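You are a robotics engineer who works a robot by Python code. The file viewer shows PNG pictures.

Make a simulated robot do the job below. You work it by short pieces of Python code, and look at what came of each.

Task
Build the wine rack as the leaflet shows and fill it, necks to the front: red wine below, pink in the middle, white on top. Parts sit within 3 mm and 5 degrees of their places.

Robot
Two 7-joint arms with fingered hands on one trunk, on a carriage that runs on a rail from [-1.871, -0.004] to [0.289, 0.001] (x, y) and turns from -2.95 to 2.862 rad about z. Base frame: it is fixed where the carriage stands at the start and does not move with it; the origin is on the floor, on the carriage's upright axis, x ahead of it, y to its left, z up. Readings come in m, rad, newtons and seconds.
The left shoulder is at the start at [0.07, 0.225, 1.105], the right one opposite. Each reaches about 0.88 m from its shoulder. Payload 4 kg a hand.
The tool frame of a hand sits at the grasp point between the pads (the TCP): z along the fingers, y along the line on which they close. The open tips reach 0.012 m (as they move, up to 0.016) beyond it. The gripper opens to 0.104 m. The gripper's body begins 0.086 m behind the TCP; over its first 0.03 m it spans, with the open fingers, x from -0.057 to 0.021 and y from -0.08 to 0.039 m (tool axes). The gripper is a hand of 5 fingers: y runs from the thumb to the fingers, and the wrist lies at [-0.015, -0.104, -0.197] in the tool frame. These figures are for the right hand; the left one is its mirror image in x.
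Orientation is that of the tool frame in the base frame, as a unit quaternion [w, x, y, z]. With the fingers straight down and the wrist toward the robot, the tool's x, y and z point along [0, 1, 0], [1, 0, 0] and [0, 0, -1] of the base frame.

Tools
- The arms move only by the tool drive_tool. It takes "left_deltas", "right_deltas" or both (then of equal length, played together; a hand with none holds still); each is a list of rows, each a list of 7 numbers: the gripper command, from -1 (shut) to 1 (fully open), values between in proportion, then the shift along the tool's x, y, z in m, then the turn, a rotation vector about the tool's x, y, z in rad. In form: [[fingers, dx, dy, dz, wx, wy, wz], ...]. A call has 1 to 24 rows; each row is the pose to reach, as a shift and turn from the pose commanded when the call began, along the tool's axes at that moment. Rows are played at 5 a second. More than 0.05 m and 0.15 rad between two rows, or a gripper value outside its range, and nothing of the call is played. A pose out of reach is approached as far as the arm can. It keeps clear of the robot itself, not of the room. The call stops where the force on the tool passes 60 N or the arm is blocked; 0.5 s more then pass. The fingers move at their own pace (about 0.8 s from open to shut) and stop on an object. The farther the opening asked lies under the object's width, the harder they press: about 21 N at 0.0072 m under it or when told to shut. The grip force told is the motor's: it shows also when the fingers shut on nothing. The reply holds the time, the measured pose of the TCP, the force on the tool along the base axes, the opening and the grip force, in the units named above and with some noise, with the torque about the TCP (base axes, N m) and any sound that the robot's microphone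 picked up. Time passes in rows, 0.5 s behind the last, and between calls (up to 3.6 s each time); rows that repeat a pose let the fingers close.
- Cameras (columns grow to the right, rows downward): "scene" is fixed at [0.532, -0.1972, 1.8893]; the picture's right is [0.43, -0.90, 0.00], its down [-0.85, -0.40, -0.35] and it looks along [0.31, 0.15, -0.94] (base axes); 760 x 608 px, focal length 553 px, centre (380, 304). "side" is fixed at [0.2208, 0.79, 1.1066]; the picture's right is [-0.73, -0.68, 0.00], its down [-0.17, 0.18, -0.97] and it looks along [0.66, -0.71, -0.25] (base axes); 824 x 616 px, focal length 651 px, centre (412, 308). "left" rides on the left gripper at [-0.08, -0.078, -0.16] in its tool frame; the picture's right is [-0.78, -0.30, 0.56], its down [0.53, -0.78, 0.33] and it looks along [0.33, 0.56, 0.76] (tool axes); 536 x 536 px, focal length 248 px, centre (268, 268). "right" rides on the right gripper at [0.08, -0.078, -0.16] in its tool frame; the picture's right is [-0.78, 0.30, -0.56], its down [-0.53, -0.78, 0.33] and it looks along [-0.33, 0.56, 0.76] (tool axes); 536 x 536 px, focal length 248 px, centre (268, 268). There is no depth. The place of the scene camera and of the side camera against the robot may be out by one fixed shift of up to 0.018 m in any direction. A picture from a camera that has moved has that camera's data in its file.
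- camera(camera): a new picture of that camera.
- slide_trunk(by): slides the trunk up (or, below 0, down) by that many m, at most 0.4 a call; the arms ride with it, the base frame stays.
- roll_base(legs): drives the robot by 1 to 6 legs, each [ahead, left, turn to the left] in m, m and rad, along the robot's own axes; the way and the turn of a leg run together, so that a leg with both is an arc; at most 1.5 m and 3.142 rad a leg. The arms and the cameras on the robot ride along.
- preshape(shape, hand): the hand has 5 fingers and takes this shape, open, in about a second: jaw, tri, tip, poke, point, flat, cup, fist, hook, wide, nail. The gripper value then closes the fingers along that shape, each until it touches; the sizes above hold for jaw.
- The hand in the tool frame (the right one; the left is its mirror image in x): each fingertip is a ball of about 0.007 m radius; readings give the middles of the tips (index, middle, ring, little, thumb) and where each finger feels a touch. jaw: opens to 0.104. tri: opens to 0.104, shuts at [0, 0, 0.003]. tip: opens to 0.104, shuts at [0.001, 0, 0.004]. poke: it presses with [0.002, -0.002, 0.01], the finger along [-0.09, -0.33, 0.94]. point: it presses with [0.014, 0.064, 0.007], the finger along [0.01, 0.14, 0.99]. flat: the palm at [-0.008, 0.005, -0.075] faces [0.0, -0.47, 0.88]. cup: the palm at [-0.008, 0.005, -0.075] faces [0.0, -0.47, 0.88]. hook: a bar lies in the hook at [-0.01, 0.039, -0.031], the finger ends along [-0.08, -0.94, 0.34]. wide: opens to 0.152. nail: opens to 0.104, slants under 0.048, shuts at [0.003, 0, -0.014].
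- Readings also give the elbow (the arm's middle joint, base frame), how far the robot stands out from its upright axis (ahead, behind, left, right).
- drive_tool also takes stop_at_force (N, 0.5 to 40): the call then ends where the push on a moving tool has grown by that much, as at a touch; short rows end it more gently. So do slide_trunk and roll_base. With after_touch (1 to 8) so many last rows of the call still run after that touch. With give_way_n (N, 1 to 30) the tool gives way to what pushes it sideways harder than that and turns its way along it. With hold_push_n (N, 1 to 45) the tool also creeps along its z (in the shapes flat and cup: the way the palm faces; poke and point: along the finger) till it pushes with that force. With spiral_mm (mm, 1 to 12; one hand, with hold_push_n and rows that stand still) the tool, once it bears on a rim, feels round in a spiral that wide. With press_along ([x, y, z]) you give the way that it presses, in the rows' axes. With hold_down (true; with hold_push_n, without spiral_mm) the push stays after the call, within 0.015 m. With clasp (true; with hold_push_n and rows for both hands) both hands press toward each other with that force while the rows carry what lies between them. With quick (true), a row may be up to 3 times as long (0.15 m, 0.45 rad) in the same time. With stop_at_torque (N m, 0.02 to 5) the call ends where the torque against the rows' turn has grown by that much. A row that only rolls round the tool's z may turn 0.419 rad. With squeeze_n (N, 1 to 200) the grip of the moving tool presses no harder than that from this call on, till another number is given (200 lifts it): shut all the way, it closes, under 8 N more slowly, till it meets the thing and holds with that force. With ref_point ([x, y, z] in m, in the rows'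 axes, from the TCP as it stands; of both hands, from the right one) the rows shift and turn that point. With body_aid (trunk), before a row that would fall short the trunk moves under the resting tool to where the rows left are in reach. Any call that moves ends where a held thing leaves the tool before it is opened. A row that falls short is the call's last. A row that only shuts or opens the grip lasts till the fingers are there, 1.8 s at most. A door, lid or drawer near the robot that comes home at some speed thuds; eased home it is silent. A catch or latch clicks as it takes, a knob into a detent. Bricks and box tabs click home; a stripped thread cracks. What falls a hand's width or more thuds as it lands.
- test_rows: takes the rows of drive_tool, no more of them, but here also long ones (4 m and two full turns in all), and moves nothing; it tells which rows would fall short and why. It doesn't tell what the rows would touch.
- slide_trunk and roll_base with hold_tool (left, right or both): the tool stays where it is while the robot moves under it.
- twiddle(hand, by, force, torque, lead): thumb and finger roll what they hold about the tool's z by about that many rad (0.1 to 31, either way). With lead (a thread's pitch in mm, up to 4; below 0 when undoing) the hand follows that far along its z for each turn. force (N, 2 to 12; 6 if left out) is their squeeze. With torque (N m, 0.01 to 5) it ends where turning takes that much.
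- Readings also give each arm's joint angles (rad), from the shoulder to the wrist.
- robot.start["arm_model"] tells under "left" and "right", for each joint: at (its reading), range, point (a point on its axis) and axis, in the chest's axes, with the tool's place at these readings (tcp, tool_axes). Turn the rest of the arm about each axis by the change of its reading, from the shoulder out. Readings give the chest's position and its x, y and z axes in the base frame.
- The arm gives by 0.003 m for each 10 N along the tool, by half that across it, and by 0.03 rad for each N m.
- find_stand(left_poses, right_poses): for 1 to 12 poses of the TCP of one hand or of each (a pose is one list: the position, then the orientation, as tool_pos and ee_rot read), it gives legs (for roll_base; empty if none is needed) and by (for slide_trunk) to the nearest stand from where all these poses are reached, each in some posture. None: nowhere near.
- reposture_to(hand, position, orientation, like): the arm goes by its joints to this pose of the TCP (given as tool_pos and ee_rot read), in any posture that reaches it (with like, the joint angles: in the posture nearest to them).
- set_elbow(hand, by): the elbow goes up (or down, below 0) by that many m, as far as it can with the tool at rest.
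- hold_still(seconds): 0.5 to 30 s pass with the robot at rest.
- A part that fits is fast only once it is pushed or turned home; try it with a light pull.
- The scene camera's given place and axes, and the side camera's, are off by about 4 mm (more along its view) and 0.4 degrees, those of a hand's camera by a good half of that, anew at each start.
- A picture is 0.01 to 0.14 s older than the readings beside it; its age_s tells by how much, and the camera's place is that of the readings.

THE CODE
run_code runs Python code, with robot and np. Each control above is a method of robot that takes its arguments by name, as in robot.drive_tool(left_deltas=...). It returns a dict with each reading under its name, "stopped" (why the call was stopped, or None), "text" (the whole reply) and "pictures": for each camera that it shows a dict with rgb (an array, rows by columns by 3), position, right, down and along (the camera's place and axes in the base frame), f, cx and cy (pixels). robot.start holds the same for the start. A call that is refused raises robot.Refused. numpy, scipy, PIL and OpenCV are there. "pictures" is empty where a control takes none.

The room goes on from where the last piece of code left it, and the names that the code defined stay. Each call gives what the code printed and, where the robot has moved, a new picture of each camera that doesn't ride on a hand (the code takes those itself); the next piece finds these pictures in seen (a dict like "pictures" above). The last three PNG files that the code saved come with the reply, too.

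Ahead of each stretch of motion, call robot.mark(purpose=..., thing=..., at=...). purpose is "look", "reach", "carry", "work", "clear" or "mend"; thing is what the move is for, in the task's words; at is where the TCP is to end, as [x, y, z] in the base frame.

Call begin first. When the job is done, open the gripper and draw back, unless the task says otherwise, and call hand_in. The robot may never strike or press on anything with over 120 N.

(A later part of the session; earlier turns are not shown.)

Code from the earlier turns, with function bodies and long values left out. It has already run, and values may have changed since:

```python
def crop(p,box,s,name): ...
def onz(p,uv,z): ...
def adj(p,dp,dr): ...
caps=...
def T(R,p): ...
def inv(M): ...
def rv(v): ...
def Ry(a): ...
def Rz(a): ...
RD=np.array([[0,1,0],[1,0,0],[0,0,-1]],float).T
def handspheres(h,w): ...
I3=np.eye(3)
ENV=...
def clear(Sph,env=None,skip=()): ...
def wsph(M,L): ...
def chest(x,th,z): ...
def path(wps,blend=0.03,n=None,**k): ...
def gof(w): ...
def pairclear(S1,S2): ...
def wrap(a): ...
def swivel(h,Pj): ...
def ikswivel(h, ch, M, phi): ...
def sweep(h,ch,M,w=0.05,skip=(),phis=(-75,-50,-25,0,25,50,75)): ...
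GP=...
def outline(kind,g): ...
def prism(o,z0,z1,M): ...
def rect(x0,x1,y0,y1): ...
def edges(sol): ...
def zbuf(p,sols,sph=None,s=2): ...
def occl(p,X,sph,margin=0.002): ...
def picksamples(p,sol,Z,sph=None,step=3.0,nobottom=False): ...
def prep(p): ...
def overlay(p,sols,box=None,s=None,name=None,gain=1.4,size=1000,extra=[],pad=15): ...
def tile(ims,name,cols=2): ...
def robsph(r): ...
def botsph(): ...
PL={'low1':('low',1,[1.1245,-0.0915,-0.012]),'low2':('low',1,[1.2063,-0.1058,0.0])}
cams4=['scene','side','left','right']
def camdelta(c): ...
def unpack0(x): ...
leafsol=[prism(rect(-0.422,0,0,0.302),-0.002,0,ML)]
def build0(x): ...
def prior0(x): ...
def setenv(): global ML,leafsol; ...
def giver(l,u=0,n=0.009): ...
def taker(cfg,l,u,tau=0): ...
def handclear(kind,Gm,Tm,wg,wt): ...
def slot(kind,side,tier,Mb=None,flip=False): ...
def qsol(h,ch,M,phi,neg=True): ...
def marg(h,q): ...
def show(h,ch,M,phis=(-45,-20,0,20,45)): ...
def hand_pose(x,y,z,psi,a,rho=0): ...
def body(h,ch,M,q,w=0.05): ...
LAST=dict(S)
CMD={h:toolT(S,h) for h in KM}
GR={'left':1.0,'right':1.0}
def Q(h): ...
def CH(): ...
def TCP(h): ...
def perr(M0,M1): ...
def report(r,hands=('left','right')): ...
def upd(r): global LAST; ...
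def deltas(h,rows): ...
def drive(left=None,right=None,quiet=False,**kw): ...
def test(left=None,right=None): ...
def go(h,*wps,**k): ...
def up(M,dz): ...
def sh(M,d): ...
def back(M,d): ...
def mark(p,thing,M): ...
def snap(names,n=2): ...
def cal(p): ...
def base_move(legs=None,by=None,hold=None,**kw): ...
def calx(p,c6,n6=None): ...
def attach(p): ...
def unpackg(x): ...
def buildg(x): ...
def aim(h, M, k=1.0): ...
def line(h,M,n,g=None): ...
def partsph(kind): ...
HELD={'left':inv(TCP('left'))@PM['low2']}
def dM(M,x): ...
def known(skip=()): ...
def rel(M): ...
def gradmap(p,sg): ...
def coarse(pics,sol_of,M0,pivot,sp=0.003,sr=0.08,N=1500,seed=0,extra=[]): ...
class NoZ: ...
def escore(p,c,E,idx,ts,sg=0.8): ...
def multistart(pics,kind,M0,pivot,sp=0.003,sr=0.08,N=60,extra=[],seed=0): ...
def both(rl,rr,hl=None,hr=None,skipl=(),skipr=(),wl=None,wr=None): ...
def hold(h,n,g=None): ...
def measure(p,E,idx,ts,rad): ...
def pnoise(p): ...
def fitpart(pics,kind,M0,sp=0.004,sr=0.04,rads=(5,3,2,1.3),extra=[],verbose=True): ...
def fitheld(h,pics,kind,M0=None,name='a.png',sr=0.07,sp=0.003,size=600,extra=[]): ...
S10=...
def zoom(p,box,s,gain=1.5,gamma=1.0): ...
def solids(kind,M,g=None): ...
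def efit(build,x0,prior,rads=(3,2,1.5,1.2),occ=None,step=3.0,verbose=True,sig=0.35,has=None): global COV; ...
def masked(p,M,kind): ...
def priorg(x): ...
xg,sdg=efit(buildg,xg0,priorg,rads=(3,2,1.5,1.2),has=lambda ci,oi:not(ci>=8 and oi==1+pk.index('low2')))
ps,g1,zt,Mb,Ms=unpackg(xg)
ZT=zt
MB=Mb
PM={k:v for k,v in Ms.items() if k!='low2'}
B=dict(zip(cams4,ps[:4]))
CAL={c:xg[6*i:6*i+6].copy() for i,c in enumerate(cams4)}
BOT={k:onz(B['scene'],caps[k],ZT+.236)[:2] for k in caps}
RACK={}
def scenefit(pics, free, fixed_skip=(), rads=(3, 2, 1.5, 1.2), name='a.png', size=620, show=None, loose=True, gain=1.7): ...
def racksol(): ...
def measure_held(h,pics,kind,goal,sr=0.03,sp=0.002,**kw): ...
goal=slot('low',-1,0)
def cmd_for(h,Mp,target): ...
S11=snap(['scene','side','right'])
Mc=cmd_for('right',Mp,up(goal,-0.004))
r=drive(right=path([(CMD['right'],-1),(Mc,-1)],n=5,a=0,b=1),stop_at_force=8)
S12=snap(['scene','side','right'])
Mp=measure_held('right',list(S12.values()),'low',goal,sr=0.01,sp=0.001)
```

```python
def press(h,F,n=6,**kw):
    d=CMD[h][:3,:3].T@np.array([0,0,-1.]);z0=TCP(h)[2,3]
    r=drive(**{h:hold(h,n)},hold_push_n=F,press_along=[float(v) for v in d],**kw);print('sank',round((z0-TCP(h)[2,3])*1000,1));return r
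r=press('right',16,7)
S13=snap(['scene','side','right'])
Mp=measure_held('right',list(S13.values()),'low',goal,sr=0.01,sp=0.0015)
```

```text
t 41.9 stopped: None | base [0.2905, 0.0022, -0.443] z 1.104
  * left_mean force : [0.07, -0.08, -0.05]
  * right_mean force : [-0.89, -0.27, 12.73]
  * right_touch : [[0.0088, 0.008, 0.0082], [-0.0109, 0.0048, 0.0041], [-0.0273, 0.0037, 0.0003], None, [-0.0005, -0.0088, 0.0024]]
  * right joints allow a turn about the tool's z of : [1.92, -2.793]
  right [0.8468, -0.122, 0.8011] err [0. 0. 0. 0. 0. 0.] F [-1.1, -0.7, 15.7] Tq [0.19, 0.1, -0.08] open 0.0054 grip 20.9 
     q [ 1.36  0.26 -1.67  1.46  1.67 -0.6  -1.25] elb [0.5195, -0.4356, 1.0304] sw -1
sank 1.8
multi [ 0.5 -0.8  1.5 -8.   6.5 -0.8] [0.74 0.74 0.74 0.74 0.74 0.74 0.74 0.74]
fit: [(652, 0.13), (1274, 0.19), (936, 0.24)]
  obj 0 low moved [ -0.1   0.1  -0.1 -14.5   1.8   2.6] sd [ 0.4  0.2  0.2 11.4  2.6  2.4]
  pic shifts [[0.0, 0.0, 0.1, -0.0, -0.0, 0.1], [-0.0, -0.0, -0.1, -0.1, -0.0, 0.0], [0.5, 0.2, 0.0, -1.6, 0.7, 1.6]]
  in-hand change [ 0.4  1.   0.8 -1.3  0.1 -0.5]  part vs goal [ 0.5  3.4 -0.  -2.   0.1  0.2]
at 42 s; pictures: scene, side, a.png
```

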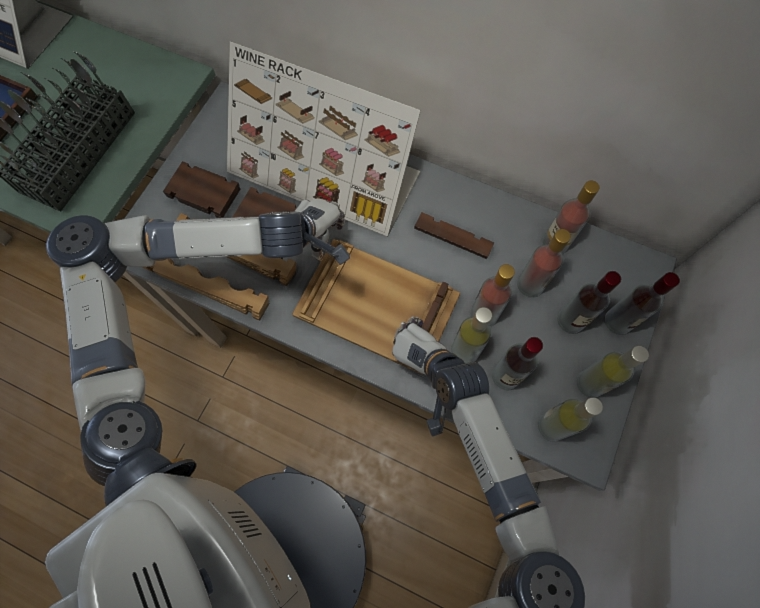

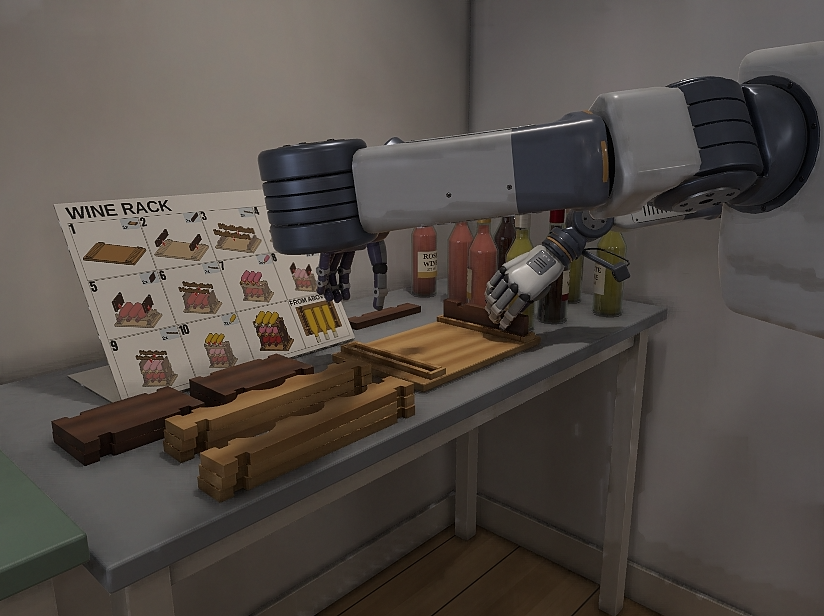

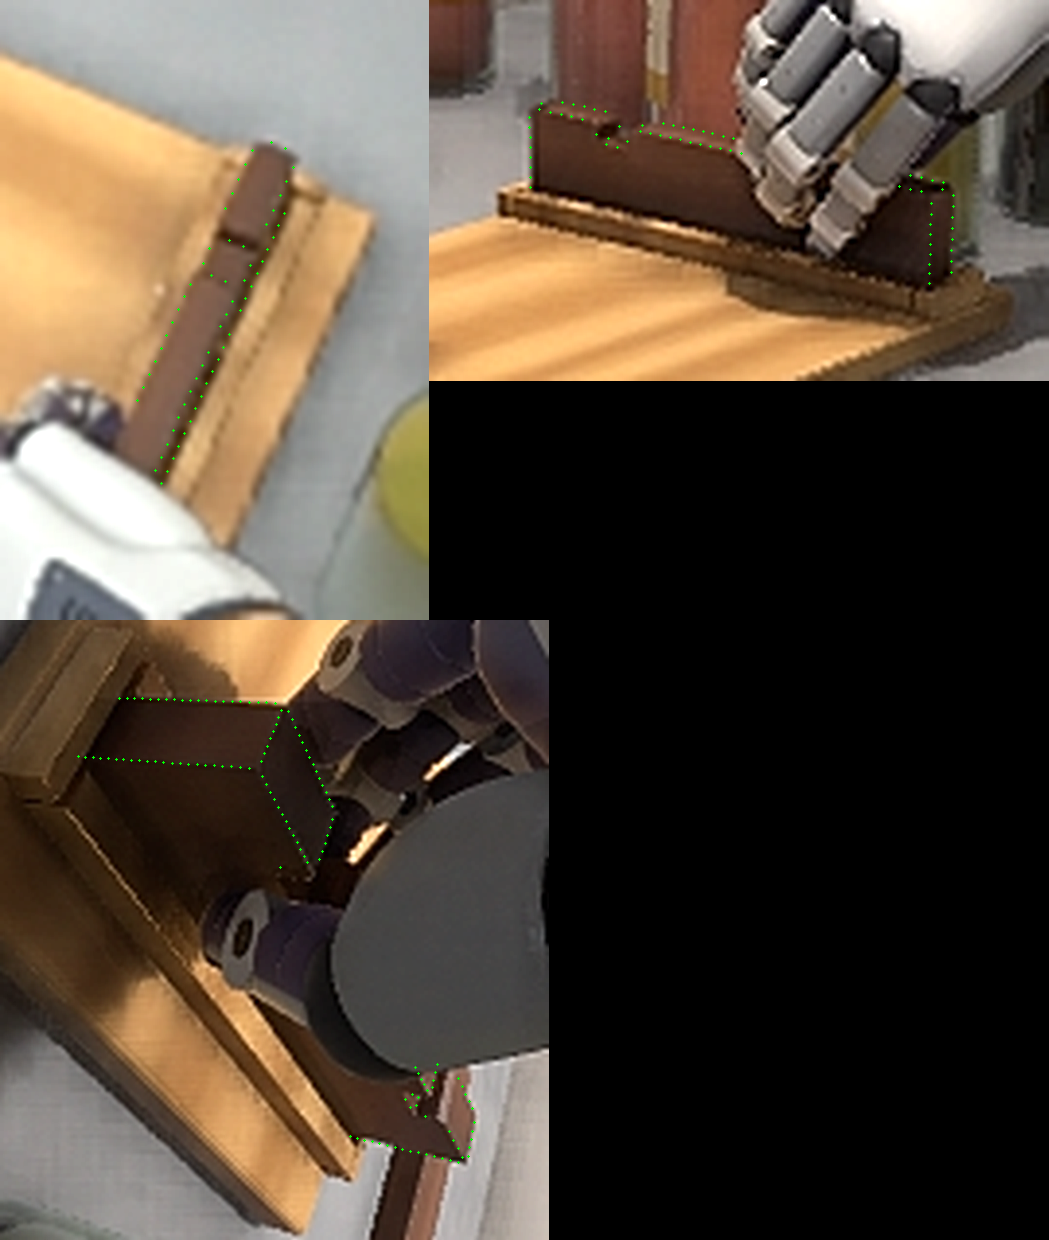

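```python
def resync(h):
    M=TCP(h);F=np.array(LAST[h+'_ft_force']);Tq=np.array(LAST[h+'_wrist_torque']);R=M[:3,:3]
    if np.linalg.norm(F)>3: CMD[h]=T(rv(-0.03*Tq)@R,M[:3,3]-R@(np.array([1.5e-4,1.5e-4,3e-4])*(R.T@F)))
    else: CMD[h]=M
resync('right');R0=up(TCP('right'),0.002)
mark('clear','low side board',R0)
r=drive(right=[(R0,-1),(R0,gof(0.036)),(R0,gof(0.036))])
S14=snap(['scene','side','right'])
(Mp,),cs=scenefit(list(S14.values()),[('low',up(goal,0.0015),0.003,0.03)]);print(rel(inv(goal)@Mp))
```

```text
t 43.6 stopped: None | base [0.2905, 0.0022, -0.443] z 1.1032
  * left_mean force : [0.39, 0.03, -0.09]
  * right_mean force : [0.31, 0.14, 0.35]
  * right joints allow a turn about the tool's z of : [1.92, -2.793]
  right [0.8455, -0.1233, 0.7974] err [-1.3 -1.3 -5.7 -4.7  8.1  0.7] F [0.0, 0.5, 0.4] Tq [0.0, -0.02, 0.02] open 0.0368 grip 0.0 
     q [ 1.36  0.27 -1.67  1.46  1.66 -0.6  -1.24] elb [0.5194, -0.4379, 1.0337] sw -1
fit: [(667, 0.14), (1275, 0.19), (875, 0.23)]
  obj 0 low moved [  0.8  -0.4  -0.3 -15.7   1.3   2.1] sd [ 0.4  0.3  0.3 11.7  2.9  2.6]
  pic shifts [[-0.0, -0.1, 0.2, -0.0, -0.0, 0.1], [-0.1, 0.0, -0.1, -0.2, -0.0, 0.0], [0.9, 0.7, -0.6, -0.1, 1.5, 3.2]]
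[ 0.8  1.2  0.4 -0.9  0.1 -0.1]
at 44 s; pictures: scene, side, a.png
```

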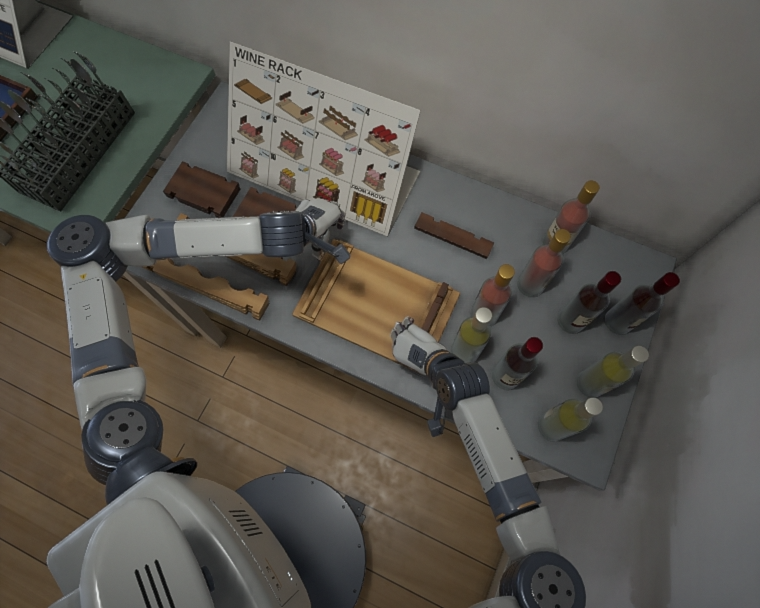

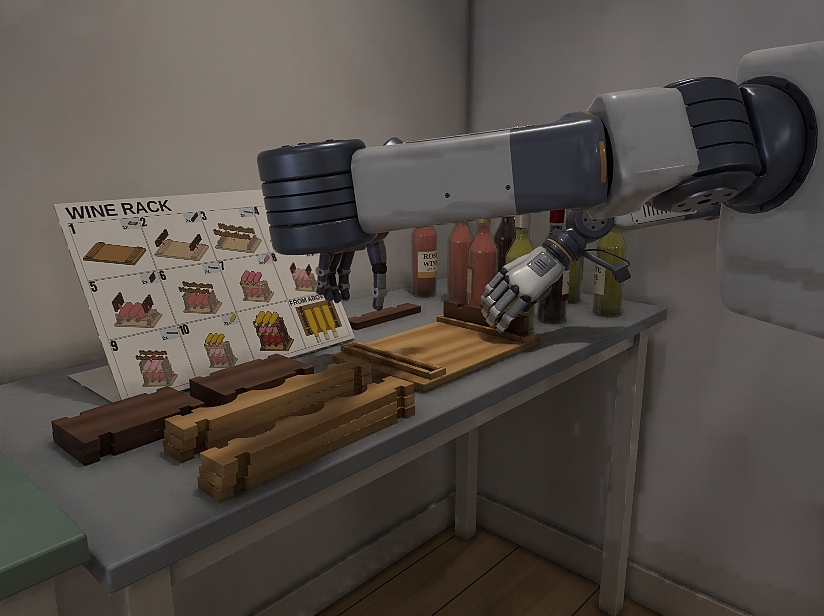

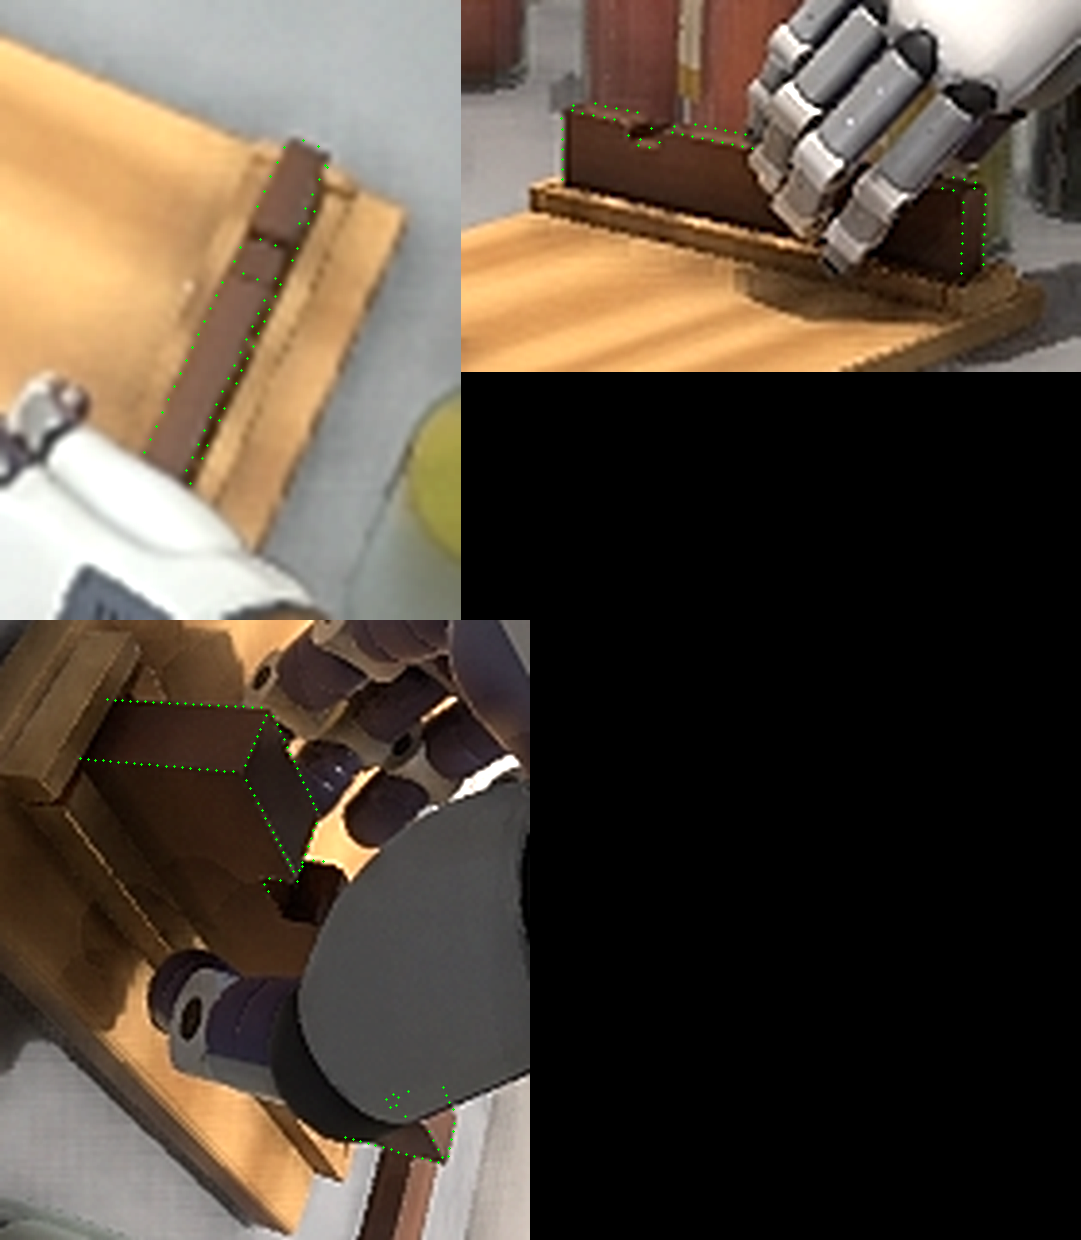

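```python
RACK['lowR']=('low',Mp);HELD.pop('right');HELD.pop('left');CMD['right']=TCP('right')
def envbox(name,kind,M): ENV[name]=('box',M,np.array([GP[kind+'L']/2,GP[kind+'H']/2,GP['t']/2]))
envbox('lowR','low',Mp)
G=PM['low1']@giver(-0.012,0,0.0065);g=gof(0.064)
R0=CMD['right'];Rwait=T(Rz(0.1)@RD,[0.80,-0.17,1.09]);gr=gof(0.044)
rr=path([(R0,GR['right']),(sh(R0,[-0.005,0,0.06]),GR['right']),(T(Rz(1.1)@Ry(0)@RD@Ry(-0.35),[0.80,-0.11,0.97]),gr),(Rwait,gr)],blend=0.05)
rl=hold('left',3)+go('left',(T(RD,[0.99,-0.01,0.87]),g),(up(G,0.075),g),(up(G,0.04),g),blend=0.05)
print(len(rl),len(rr));o=both(rl,rr,skipr=('lowR','rimR','base'))
print([round(clear(a[1],{k:ENV[k] for k in['lowR']})[0],3) for a in o[1]])
show('left',CH(),G)
```

```text
12 15
left n 15 err 0.0000 lim 0.55 | hand 0.030 low1 s10 r11 | arm 0.144 P1 s9 r11 | q [ 1.28  0.43 -1.22  0.83  0.73 -1.12  0.91] elb [0.78 0.15 1.02]
right n 15 err 0.0000 lim 0.68 | hand 0.039 W1 s40 r0 | arm 0.073 wallR s4 r2 | q [ 2.06  0.3  -1.62  1.64  1.56 -1.19  0.87] elb [ 0.48 -0.43  1.26]
pair [0.16, 0.135, 0.12, 0.094, 0.057, 0.034, 0.037, 0.055, 0.076, 0.103, 0.119, 0.135, 0.147, 0.154, 0.158]
test: ['every row is in reach']
[0.011, 0.035, 0.065, 0.09, 0.115, 0.138, 0.156, 0.17, 0.185, 0.201, 0.216, 0.231, 0.247, 0.257, 0.263]
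left [ 1.1188 -0.0777  0.7716] -45:0.70 -20:0.73 0:0.73 20:0.63 45:0.17 [array([ 1.35,  0.42, -1.56,  0.76,  0.94, -0.96,  1.01])]
at 44 s; pictures: scene, side
```

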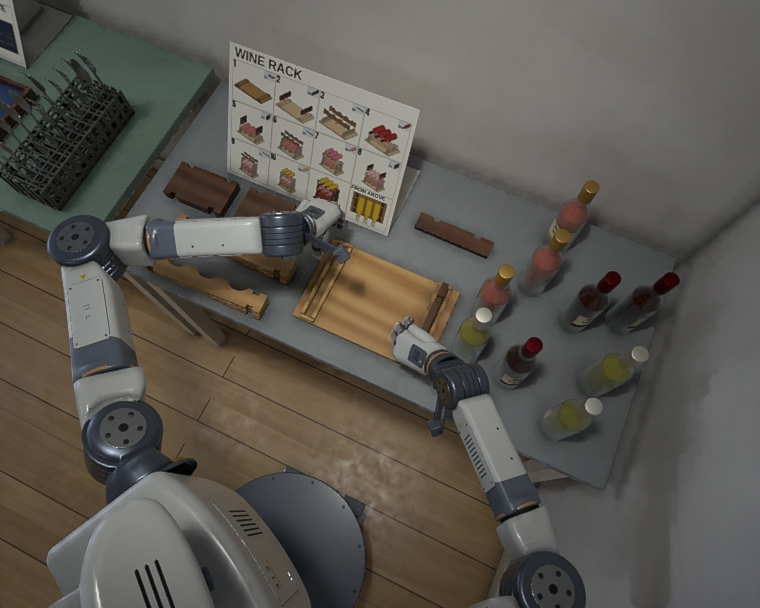

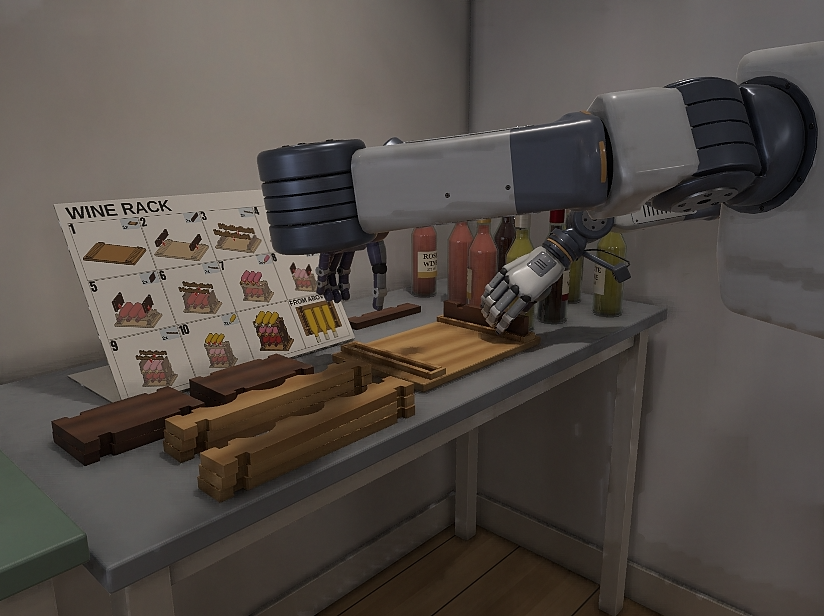

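```python
G=PM['low1']@giver(-0.012,0,0.0072)
L0=CMD['left']
rl=hold('left',3)+go('left',(T(RD,[0.99,-0.01,0.87]),g),(up(G,0.075),g),(G,g),blend=0.05,b=4)
print([np.round(M[:3,3]-G[:3,3],3).tolist() for M,_ in rl[-6:]])
rl=rl+[(G,-1.0)]*3
mark('reach','second low side board',G)
r=drive(left=rl,right=rr);print(r['left_fingertips'])
S15=snap(['left','right','scene','side']);crop(S15['left'],(170,180,430,480),3,'b.png')
```

```text
[[-0.054, 0.028, 0.084], [-0.019, 0.01, 0.075], [-0.002, 0.001, 0.049], [-0.0, 0.0, 0.025], [-0.0, 0.0, 0.008], [0.0, 0.0, 0.0]]
t 47.4 stopped: None | base [0.2905, 0.0022, -0.443] z 1.1056
  * left_mean force : [0.3, -0.24, -0.18]
  * left_touch : [[-0.0059, 0.0177, 0.0034], [0.0101, 0.0169, 0.0038], None, None, [-0.0002, -0.0219, 0.0032]]
  * right_mean force : [0.22, 0.23, 0.17]
  * left joints allow a turn about the tool's z of : [0.873, -0.524]
  * right joints allow a turn about the tool's z of : [1.745, -2.094]
  left [1.1169, -0.0782, 0.7731] err [-1.9 -0.5  0.8 -2.9 -5.6  2.3] F [0.1, -0.3, -0.5] Tq [-0.01, -0.02, -0.01] open 0.0365 grip 0.1 
     q [ 1.22  0.4  -1.2   0.78  0.68 -1.06  0.92] elb [0.7707, 0.1464, 1.0039] sw -19
  right [0.8012, -0.168, 1.0909] err [1.2 2.  0.9 2.7 3.  3.2] F [0.0, -0.7, 0.6] Tq [0.02, -0.01, -0.01] open 0.0432 grip 0.3 
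     q [ 2.05  0.3  -1.62  1.63  1.56 -1.19  0.87] elb [0.4842, -0.4343, 1.2585] sw 15
[[-0.0054, 0.024, 0.0039], [0.0114, 0.0237, 0.0046], [0.0277, 0.0231, -0.0001], [0.0427, 0.0303, -0.0111], [0.0003, -0.0287, 0.003]]
at 47 s; pictures: scene, side, b.png
```

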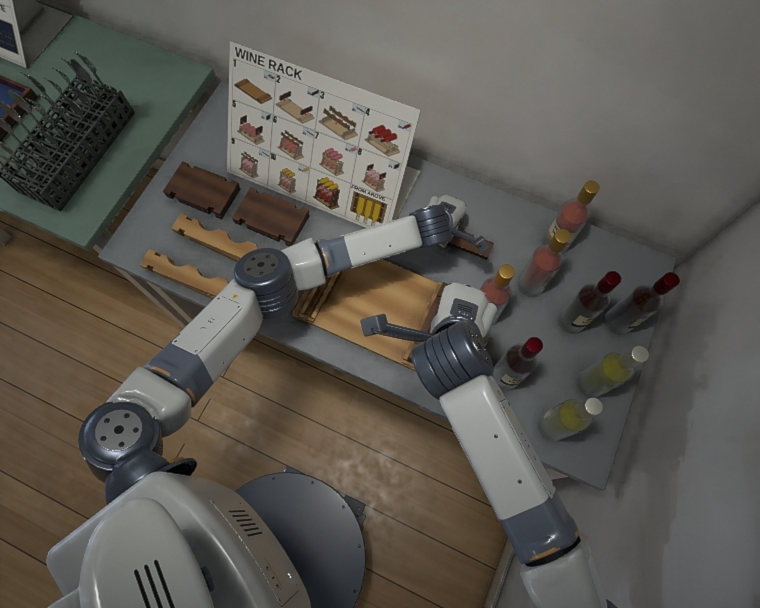

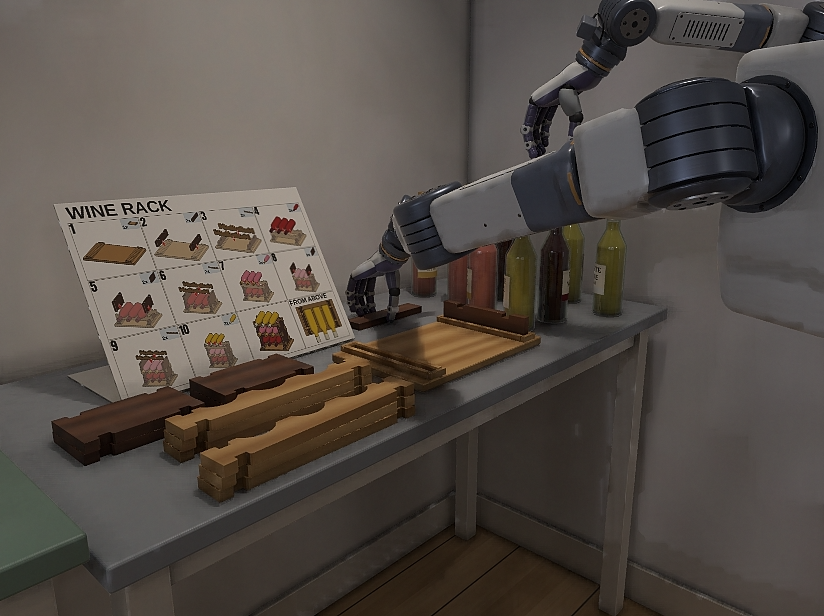

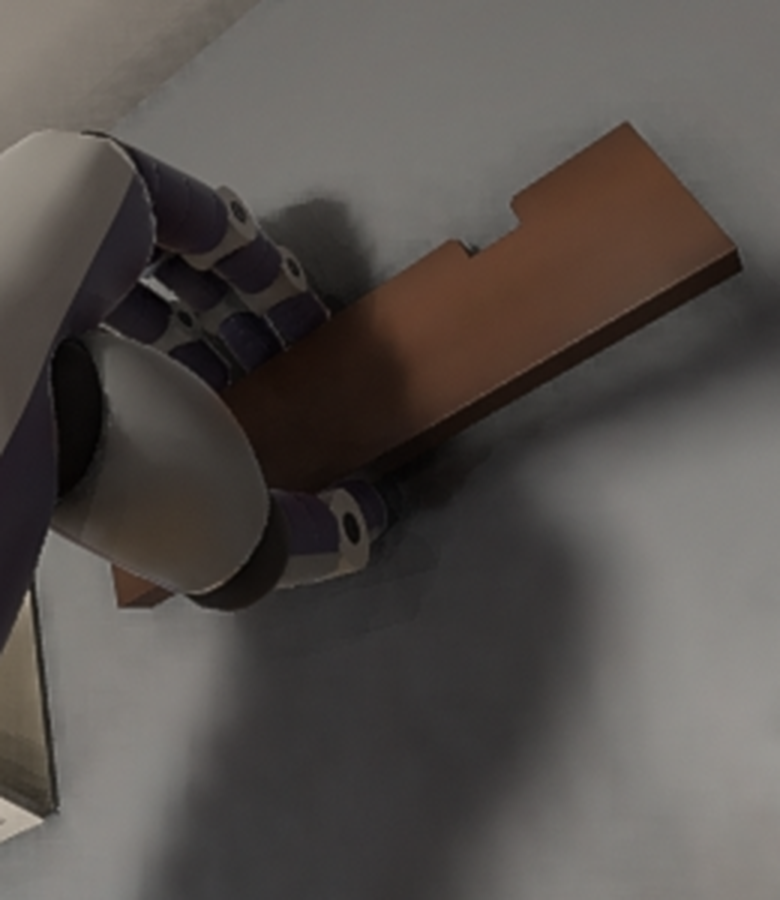

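```python
(Mp,),cs=scenefit([S15[c] for c in('scene','side','right')],[('low',RACK['lowR'][1],0.002,0.02)],fixed_skip=('lowR',),name=None);print(rel(inv(slot('low',-1,0))@Mp));RACK['lowR']=('low',Mp)
HELD['left']=inv(TCP('left'))@PM.pop('low1');ENV.pop('low1')
H2=hand_pose(0.87,-0.04,1.0,0.0,1.57,0.0);TK2=taker(1,0.03,0.008,0)
Gm=H2@inv(HELD['left']);Tw=back(H2@TK2,0.05);L0=CMD['left']
rl=hold('left',2)+path([(L0,-1),(up(L0,0.05),-1),(T(Ry(-0.5)@RD,[1.03,-0.045,0.90]),-1),(Gm,-1)],blend=0.05,a=2)
n=len(rl);rr=hold('right',n-7)+path([(CMD['right'],GR['right']),(up(Tw,0.02),gof(0.044)),(Tw,gof(0.044))],n=7)
o=both(rl,rr,hl='low',wl=0.04)
print([round(clear(a[1],skip=('table',))[0],3) for a in o[0]])
```

```text
fit: [(441, 0.12), (1300, 0.2), (563, 0.23)]
  obj 0 low moved [-0.6 -0.3 -0.6 -4.1 -4.   4.8] sd [ 0.5  0.3  0.3 11.9  5.6  4.2]
  pic shifts [[-0.1, -0.3, 0.2, 0.0, 0.0, 0.0], [0.0, -0.0, -0.1, -0.1, -0.1, 0.0], [0.1, 0.2, -0.4, -0.9, -0.0, 0.0]]
[ 0.2  0.6  0.7 -1.1  0.4  0.2]
left n 17 err 0.0000 lim 0.07 | hand -0.002 table s92 r0 | arm 0.097 r1_3 s4 r16 | q [ 1.03  0.79 -1.7   2.12 -1.23 -1.94  1.57] elb [0.74 0.29 0.97]
right n 17 err 0.0000 lim 0.33 | hand 0.090 W1 s20 r10 | arm 0.089 wallR s4 r0 | q [ 2.01 -0.07 -1.67  1.29  1.5  -1.18  1.  ] elb [ 0.55 -0.32  1.25]
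pair [0.168, 0.168, 0.165, 0.155, 0.12, 0.095, 0.074, 0.058, 0.06, 0.074, 0.084, 0.094, 0.074, 0.06, 0.045, 0.027, 0.022]
test: ['every row is in reach']
[0.04, 0.04, 0.044, 0.041, 0.032, 0.031, 0.045, 0.05, 0.052, 0.051, 0.054, 0.063, 0.07, 0.07, 0.069, 0.07, 0.071]
at 47 s; pictures: scene, side
```

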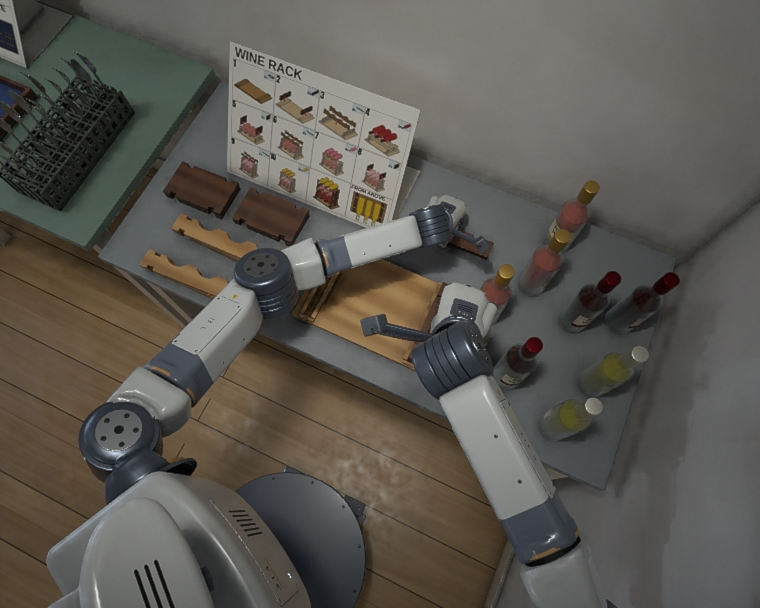

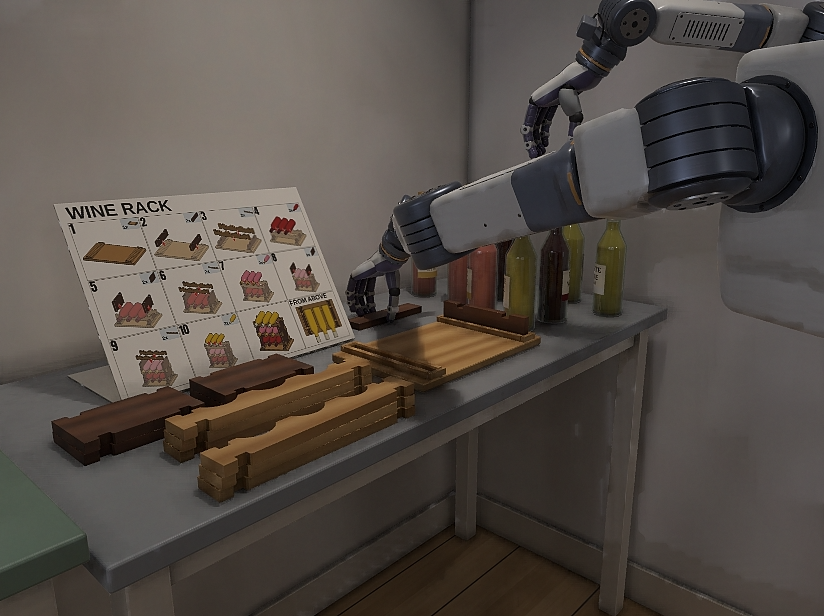

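```python
H2=hand_pose(0.875,-0.04,1.02,-0.12,1.5,0.12)
Gm=H2@inv(HELD['left']);Tw=back(H2@TK2,0.05)
rl=hold('left',2)+path([(L0,-1),(up(L0,0.05),-1),(T(Ry(-0.5)@RD,[1.03,-0.045,0.90]),-1),(Gm,-1)],blend=0.05,a=2)
n=len(rl);rr=hold('right',n-6)+path([(CMD['right'],GR['right']),(up(Tw,0.02),gof(0.044)),(Tw,gof(0.044))],n=6)
o=both(rl,rr,hl='low',wl=0.04)
def okpair(o,m=0.012): return min(pairclear(a[1],b[1]) for a,b in zip(*o))>m
if okpair(o) and marg('left',o[0][-1][0])>0.15:
    mark('carry','second low side board',Gm)
    r=drive(left=rl,right=rr)
    Sx=snap(cams4);Mp=fitheld('left',[Sx[c] for c in cams4],'low',sr=0.05)
```

```text
left n 16 err 0.0000 lim 0.26 | hand -0.002 table s92 r0 | arm 0.121 r1_3 s4 r14 | q [ 1.04  0.95 -1.63  2.26 -1.12 -1.7   1.56] elb [0.73 0.33 1.  ]
right n 16 err 0.0000 lim 0.34 | hand 0.090 W1 s20 r10 | arm 0.089 wallR s4 r0 | q [ 2.   -0.06 -1.64  1.21  1.59 -1.22  1.05] elb [ 0.55 -0.33  1.25]
pair [0.168, 0.168, 0.165, 0.154, 0.117, 0.092, 0.069, 0.055, 0.061, 0.08, 0.088, 0.085, 0.067, 0.05, 0.028, 0.022]
test: ['every row is in reach']
t 51.1 stopped: None | base [0.2905, 0.0022, -0.443] z 1.103
  * left_touch : [[-0.005, 0.0177, 0.0043], [0.0113, 0.0167, 0.0041], [0.0271, 0.0175, 0.0003], None, [0.0009, -0.0226, 0.003]]
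  * left joints allow a turn about the tool's z of : [4.712, -2.618]
  * right joints allow a turn about the tool's z of : [0.698, -1.571]
  left [0.8657, -0.0277, 1.0199] err [-2.7 -0.2 -0.1  4.8 -2.6  4.7] F [0.2, 0.2, 0.1] Tq [0.01, -0.02, -0.04] open 0.0296 grip 20.6 
     q [ 1.07  0.95 -1.66  2.27 -1.11 -1.71  1.55] elb [0.7322, 0.33, 0.9972] sw -2
  right [0.8744, -0.0762, 1.0738] err [ 0.   0.7 -0.1 -1.9  4.4  4.1] F [0.1, 0.5, 0.7] Tq [0.02, 0.03, 0.0] open 0.0432 grip 0.1 
     q [ 2.   -0.07 -1.63  1.19  1.58 -1.24  1.04] elb [0.5501, -0.3252, 1.2422] sw 18
multi [ -2.    0.2  -5.4 -41.    7.4  11.6] [0.86 0.86 0.74 0.66 0.62 0.59 0.53 0.48 0.35]
fit: [(8, 0.2), (0, None), (165, 0.14), (103, 0.13)]
  moved [ 2.2 -0.1  0.8 -1.1 -4.3  1. ] sd [0.7 0.7 0.8 3.3 5.1 3. ]
  change in part frame [ 0.3 -4.1 -0.6  0.   0.6  2.5]
at 51 s; pictures: scene, side, a.png
```

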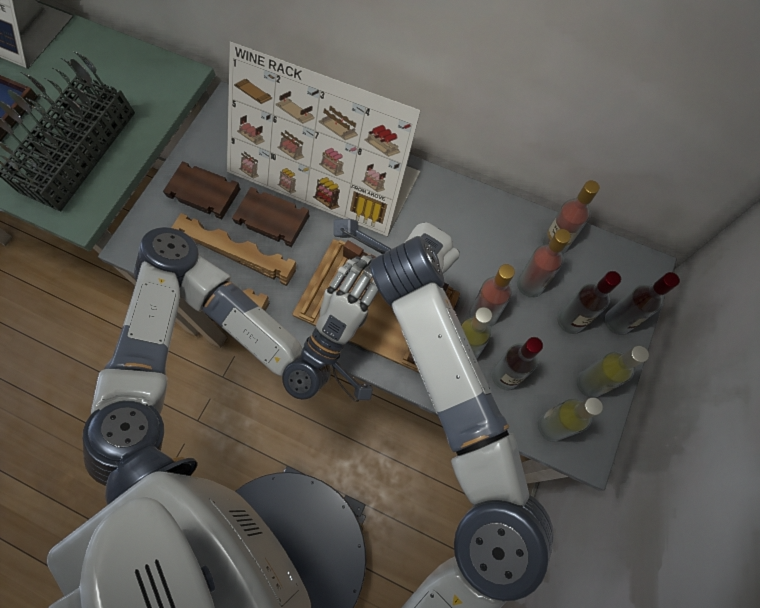

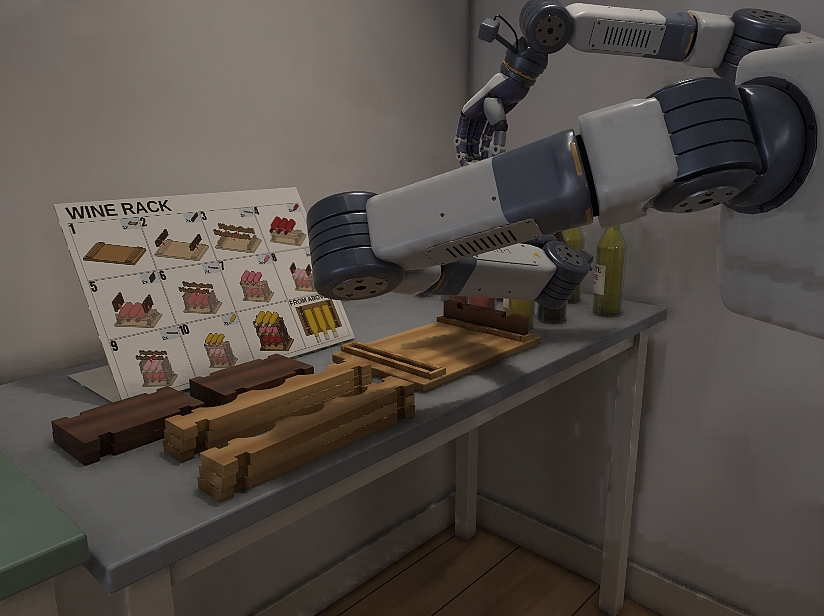

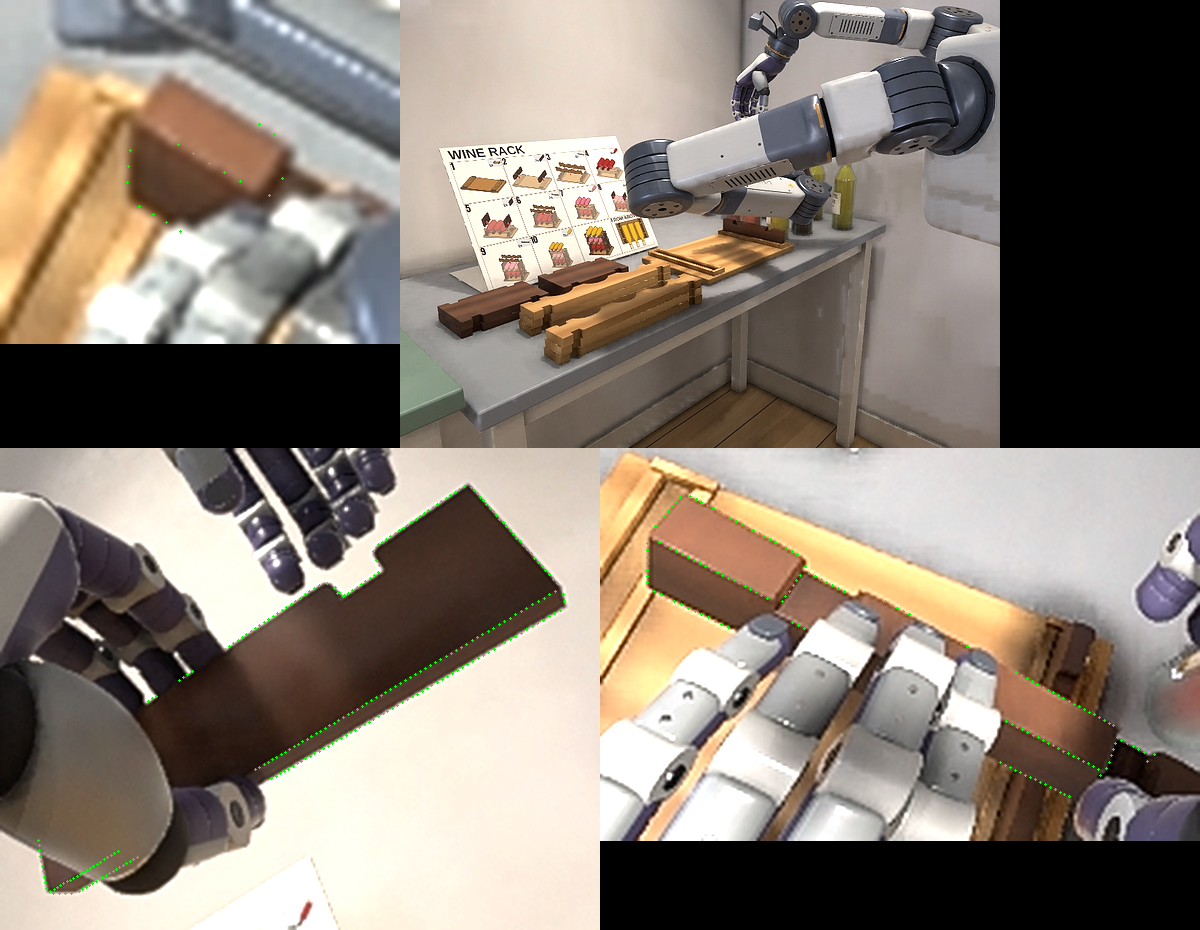

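```python
def take(Mp,TKx,thing,wg):
    Tm=Mp@TKx;c=pairclear(wsph(Tm,handspheres('right',LAST['right_opening'])),wsph(TCP('left'),handspheres('left',wg)));print('hand gap',round(c,3),'corr',np.round(perr(back(Tm,0.05),TCP('right')),1))
    assert c>0.006
    Tc=aim('right',Tm,0.7);rows=line('right',Tc,4)+[(Tc,-1.0)]*4
    mark('reach',thing+' (take over)',Tm);r=drive(right=rows);print('  left',r['left_opening'],r['left_grip_force'],r['left_ft_force'])
    HELD['right']=inv(TCP('right'))@Mp;return r
r=take(Mp,TK2,'second low side board',0.036)
```

```text
hand gap 0.012 corr [  1.6  -1.3   2.9  35.3   3.8 -13.3]
t 54.5 stopped: None | base [0.2905, 0.0022, -0.443] z 1.1034
  * left_mean force : [0.58, 0.22, -0.84]
  * left_touch : [[-0.006, 0.0181, 0.005], [0.0117, 0.0173, 0.0046], [0.0288, 0.0158, 0.0019], None, [-0.0001, -0.0232, 0.0033]]
  * right_mean force : [-0.34, -0.11, 0.26]
  * right_touch : [[0.0052, 0.004, 0.0035], [-0.011, 0.003, 0.0029], [-0.0267, 0.0017, 0.0012], [-0.0416, 0.0011, -0.0122], [0.0, -0.0109, 0.0029]]
  * right joints allow a turn about the tool's z of : [0.698, -1.745]
  right [0.8708, -0.0722, 1.0217] err [ 0.9 -1.3  0.5  4.5  3.7  3.1] F [-2.7, 0.3, 0.5] Tq [0.01, 0.02, 0.1] open 0.0064 grip 21.2 
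     q [ 1.89 -0.07 -1.62  1.28  1.43 -1.23  1.12] elb [0.5648, -0.3311, 1.2088] sw 14
  left 0.0284 21.0 [1.9, 1.3, -1.5]
at 55 s; pictures: scene, side
```

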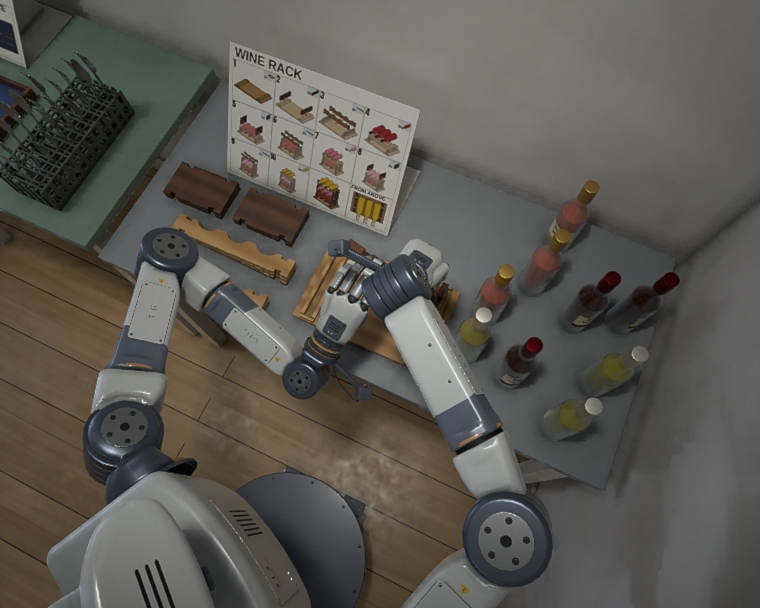

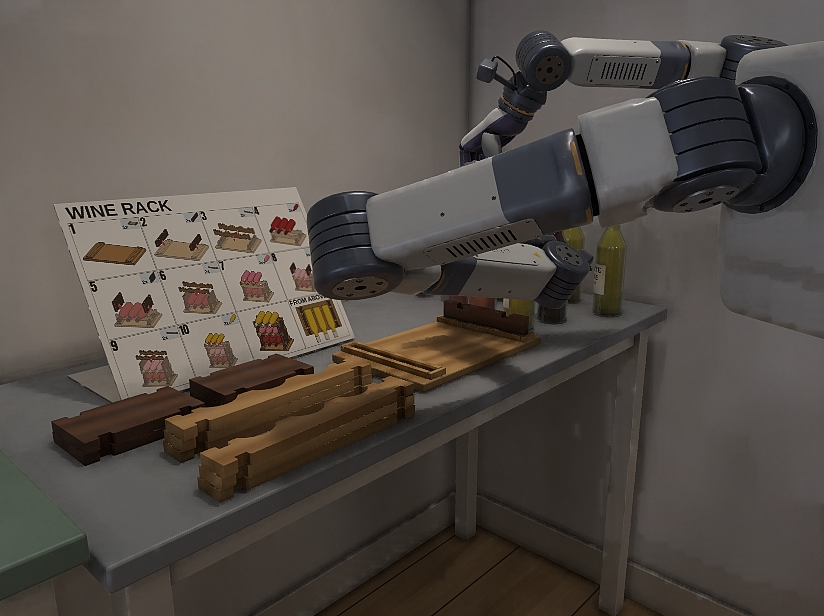

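```python
goal=slot('low',1,0)
for th in(0.0,0.05,0.1):
    show('right',chest(.29,th,1.104),goal@inv(HELD['right']));show('left',chest(.29,th,1.104),PM['tA_1']@giver(-0.01));show('left',chest(.29,th,1.104),PM['r1_3']@giver(-0.035))
c0=CH()
for d in np.linspace(0,0.48,5):
    ch=T(Rz(d)@c0[:3,:3],c0[:3,3]);D=ch@inv(c0)
    print(d,clear(np.r_[body('left',ch,D@TCP('left'),Q('left')),wsph(D@Mp,partsph('low'))]),clear(body('right',ch,D@TCP('right'),Q('right'))))
mark('carry','second low side board',goal@inv(HELD['right']))
r=base_move([[0,0,0.48]])
```

```text
right [0.9247 0.1182 0.8011] -45:0.27 -20:0.33 0:0.34 20:0.32 45:-- [array([ 1.41, -0.06, -1.63,  0.66,  2.07, -1.03, -1.04])]
left [0.9755 0.4981 0.7741] -45:0.93 -20:0.96 0:0.96 20:0.65 45:-- [array([ 1.22,  0.97, -1.38,  0.99,  1.43, -0.73,  0.05])]
left [0.7727 0.3879 0.8014] -45:0.43 -20:0.43 0:0.43 20:-- 45:-- [array([ 0.29,  1.41, -0.54,  2.08,  0.85, -0.95,  0.82])]
right [0.9247 0.1182 0.8011] -45:0.36 -20:0.43 0:0.45 20:0.42 45:-- [array([ 1.41,  0.04, -1.63,  0.78,  2.03, -0.99, -0.97])]
left [0.9755 0.4981 0.7741] -45:0.89 -20:0.89 0:0.89 20:0.65 45:-- [array([ 1.26,  0.88, -1.42,  0.93,  1.45, -0.73,  0.02])]
left [0.7727 0.3879 0.8014] -45:0.46 -20:0.46 0:0.46 20:-- 45:-- [array([ 0.7 ,  1.36, -0.95,  2.05,  0.85, -0.95,  0.83])]
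right [0.9247 0.1182 0.8011] -45:0.44 -20:0.53 0:0.54 20:0.48 45:-- [array([ 1.41,  0.14, -1.62,  0.88,  2.  , -0.97, -0.92])]
left [0.9755 0.4981 0.7741] -45:0.82 -20:0.82 0:0.82 20:0.65 45:-- [array([ 1.29,  0.79, -1.46,  0.86,  1.48, -0.73, -0.01])]
left [0.7727 0.3879 0.8014] -45:0.49 -20:0.49 0:0.49 20:0.22 45:-- [array([ 0.95,  1.3 , -1.19,  2.02,  0.86, -0.95,  0.84])]
0.0 (0.07392019266839095, 'W1', 109) (0.08289217164827044, 'W1', 30)
0.12 (0.13175980960557226, 'r1_3', 73) (0.15493299670086627, 'W1', 30)
0.24 (0.13738928789349084, 'table', 64) (0.22294709993191214, 'rimL', 0)
0.36 (0.1343349785248727, 'r1_3', 64) (0.20928097193692072, 'r2_3', 0)
0.48 (0.14287766287091294, 'r1_3', 64) (0.20386986903713603, 'r2_3', 10)
t 56.5 stopped: None | base [0.2868, -0.0004, 0.037] z 1.1034
  * left_touch : [[-0.0067, 0.0183, 0.0038], [0.0108, 0.0168, 0.0052], [0.0281, 0.0162, 0.002], None, [0.0, -0.0237, 0.0028]]
  * right_touch : [[0.007, 0.0043, 0.0042], [-0.0117, 0.003, 0.0037], [-0.0272, 0.0023, 0.0001], [-0.0435, 0.0004, -0.0121], [0.0007, -0.0116, 0.0035]]
  left [0.8126, 0.2439, 1.0202] err [-2.  -1.8 -0.3  5.8  1.4  1.7] F [1.4, 0.0, -1.8] Tq [0.05, -0.03, -0.04] open 0.0283 grip 21.2 
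     q [ 1.07  0.94 -1.66  2.26 -1.12 -1.71  1.56] elb [0.526, 0.4983, 1.0012] sw -2
  right [0.8364, 0.2077, 1.0214] err [ 1.4 -0.7  0.5  2.3  5.3  3. ] F [-0.9, -0.4, 0.8] Tq [0.0, 0.02, 0.05] open 0.0061 grip 20.9 
     q [ 1.89 -0.07 -1.62  1.28  1.44 -1.23  1.11] elb [0.6875, -0.1651, 1.2093] sw 14
at 56 s; pictures: scene, side
```

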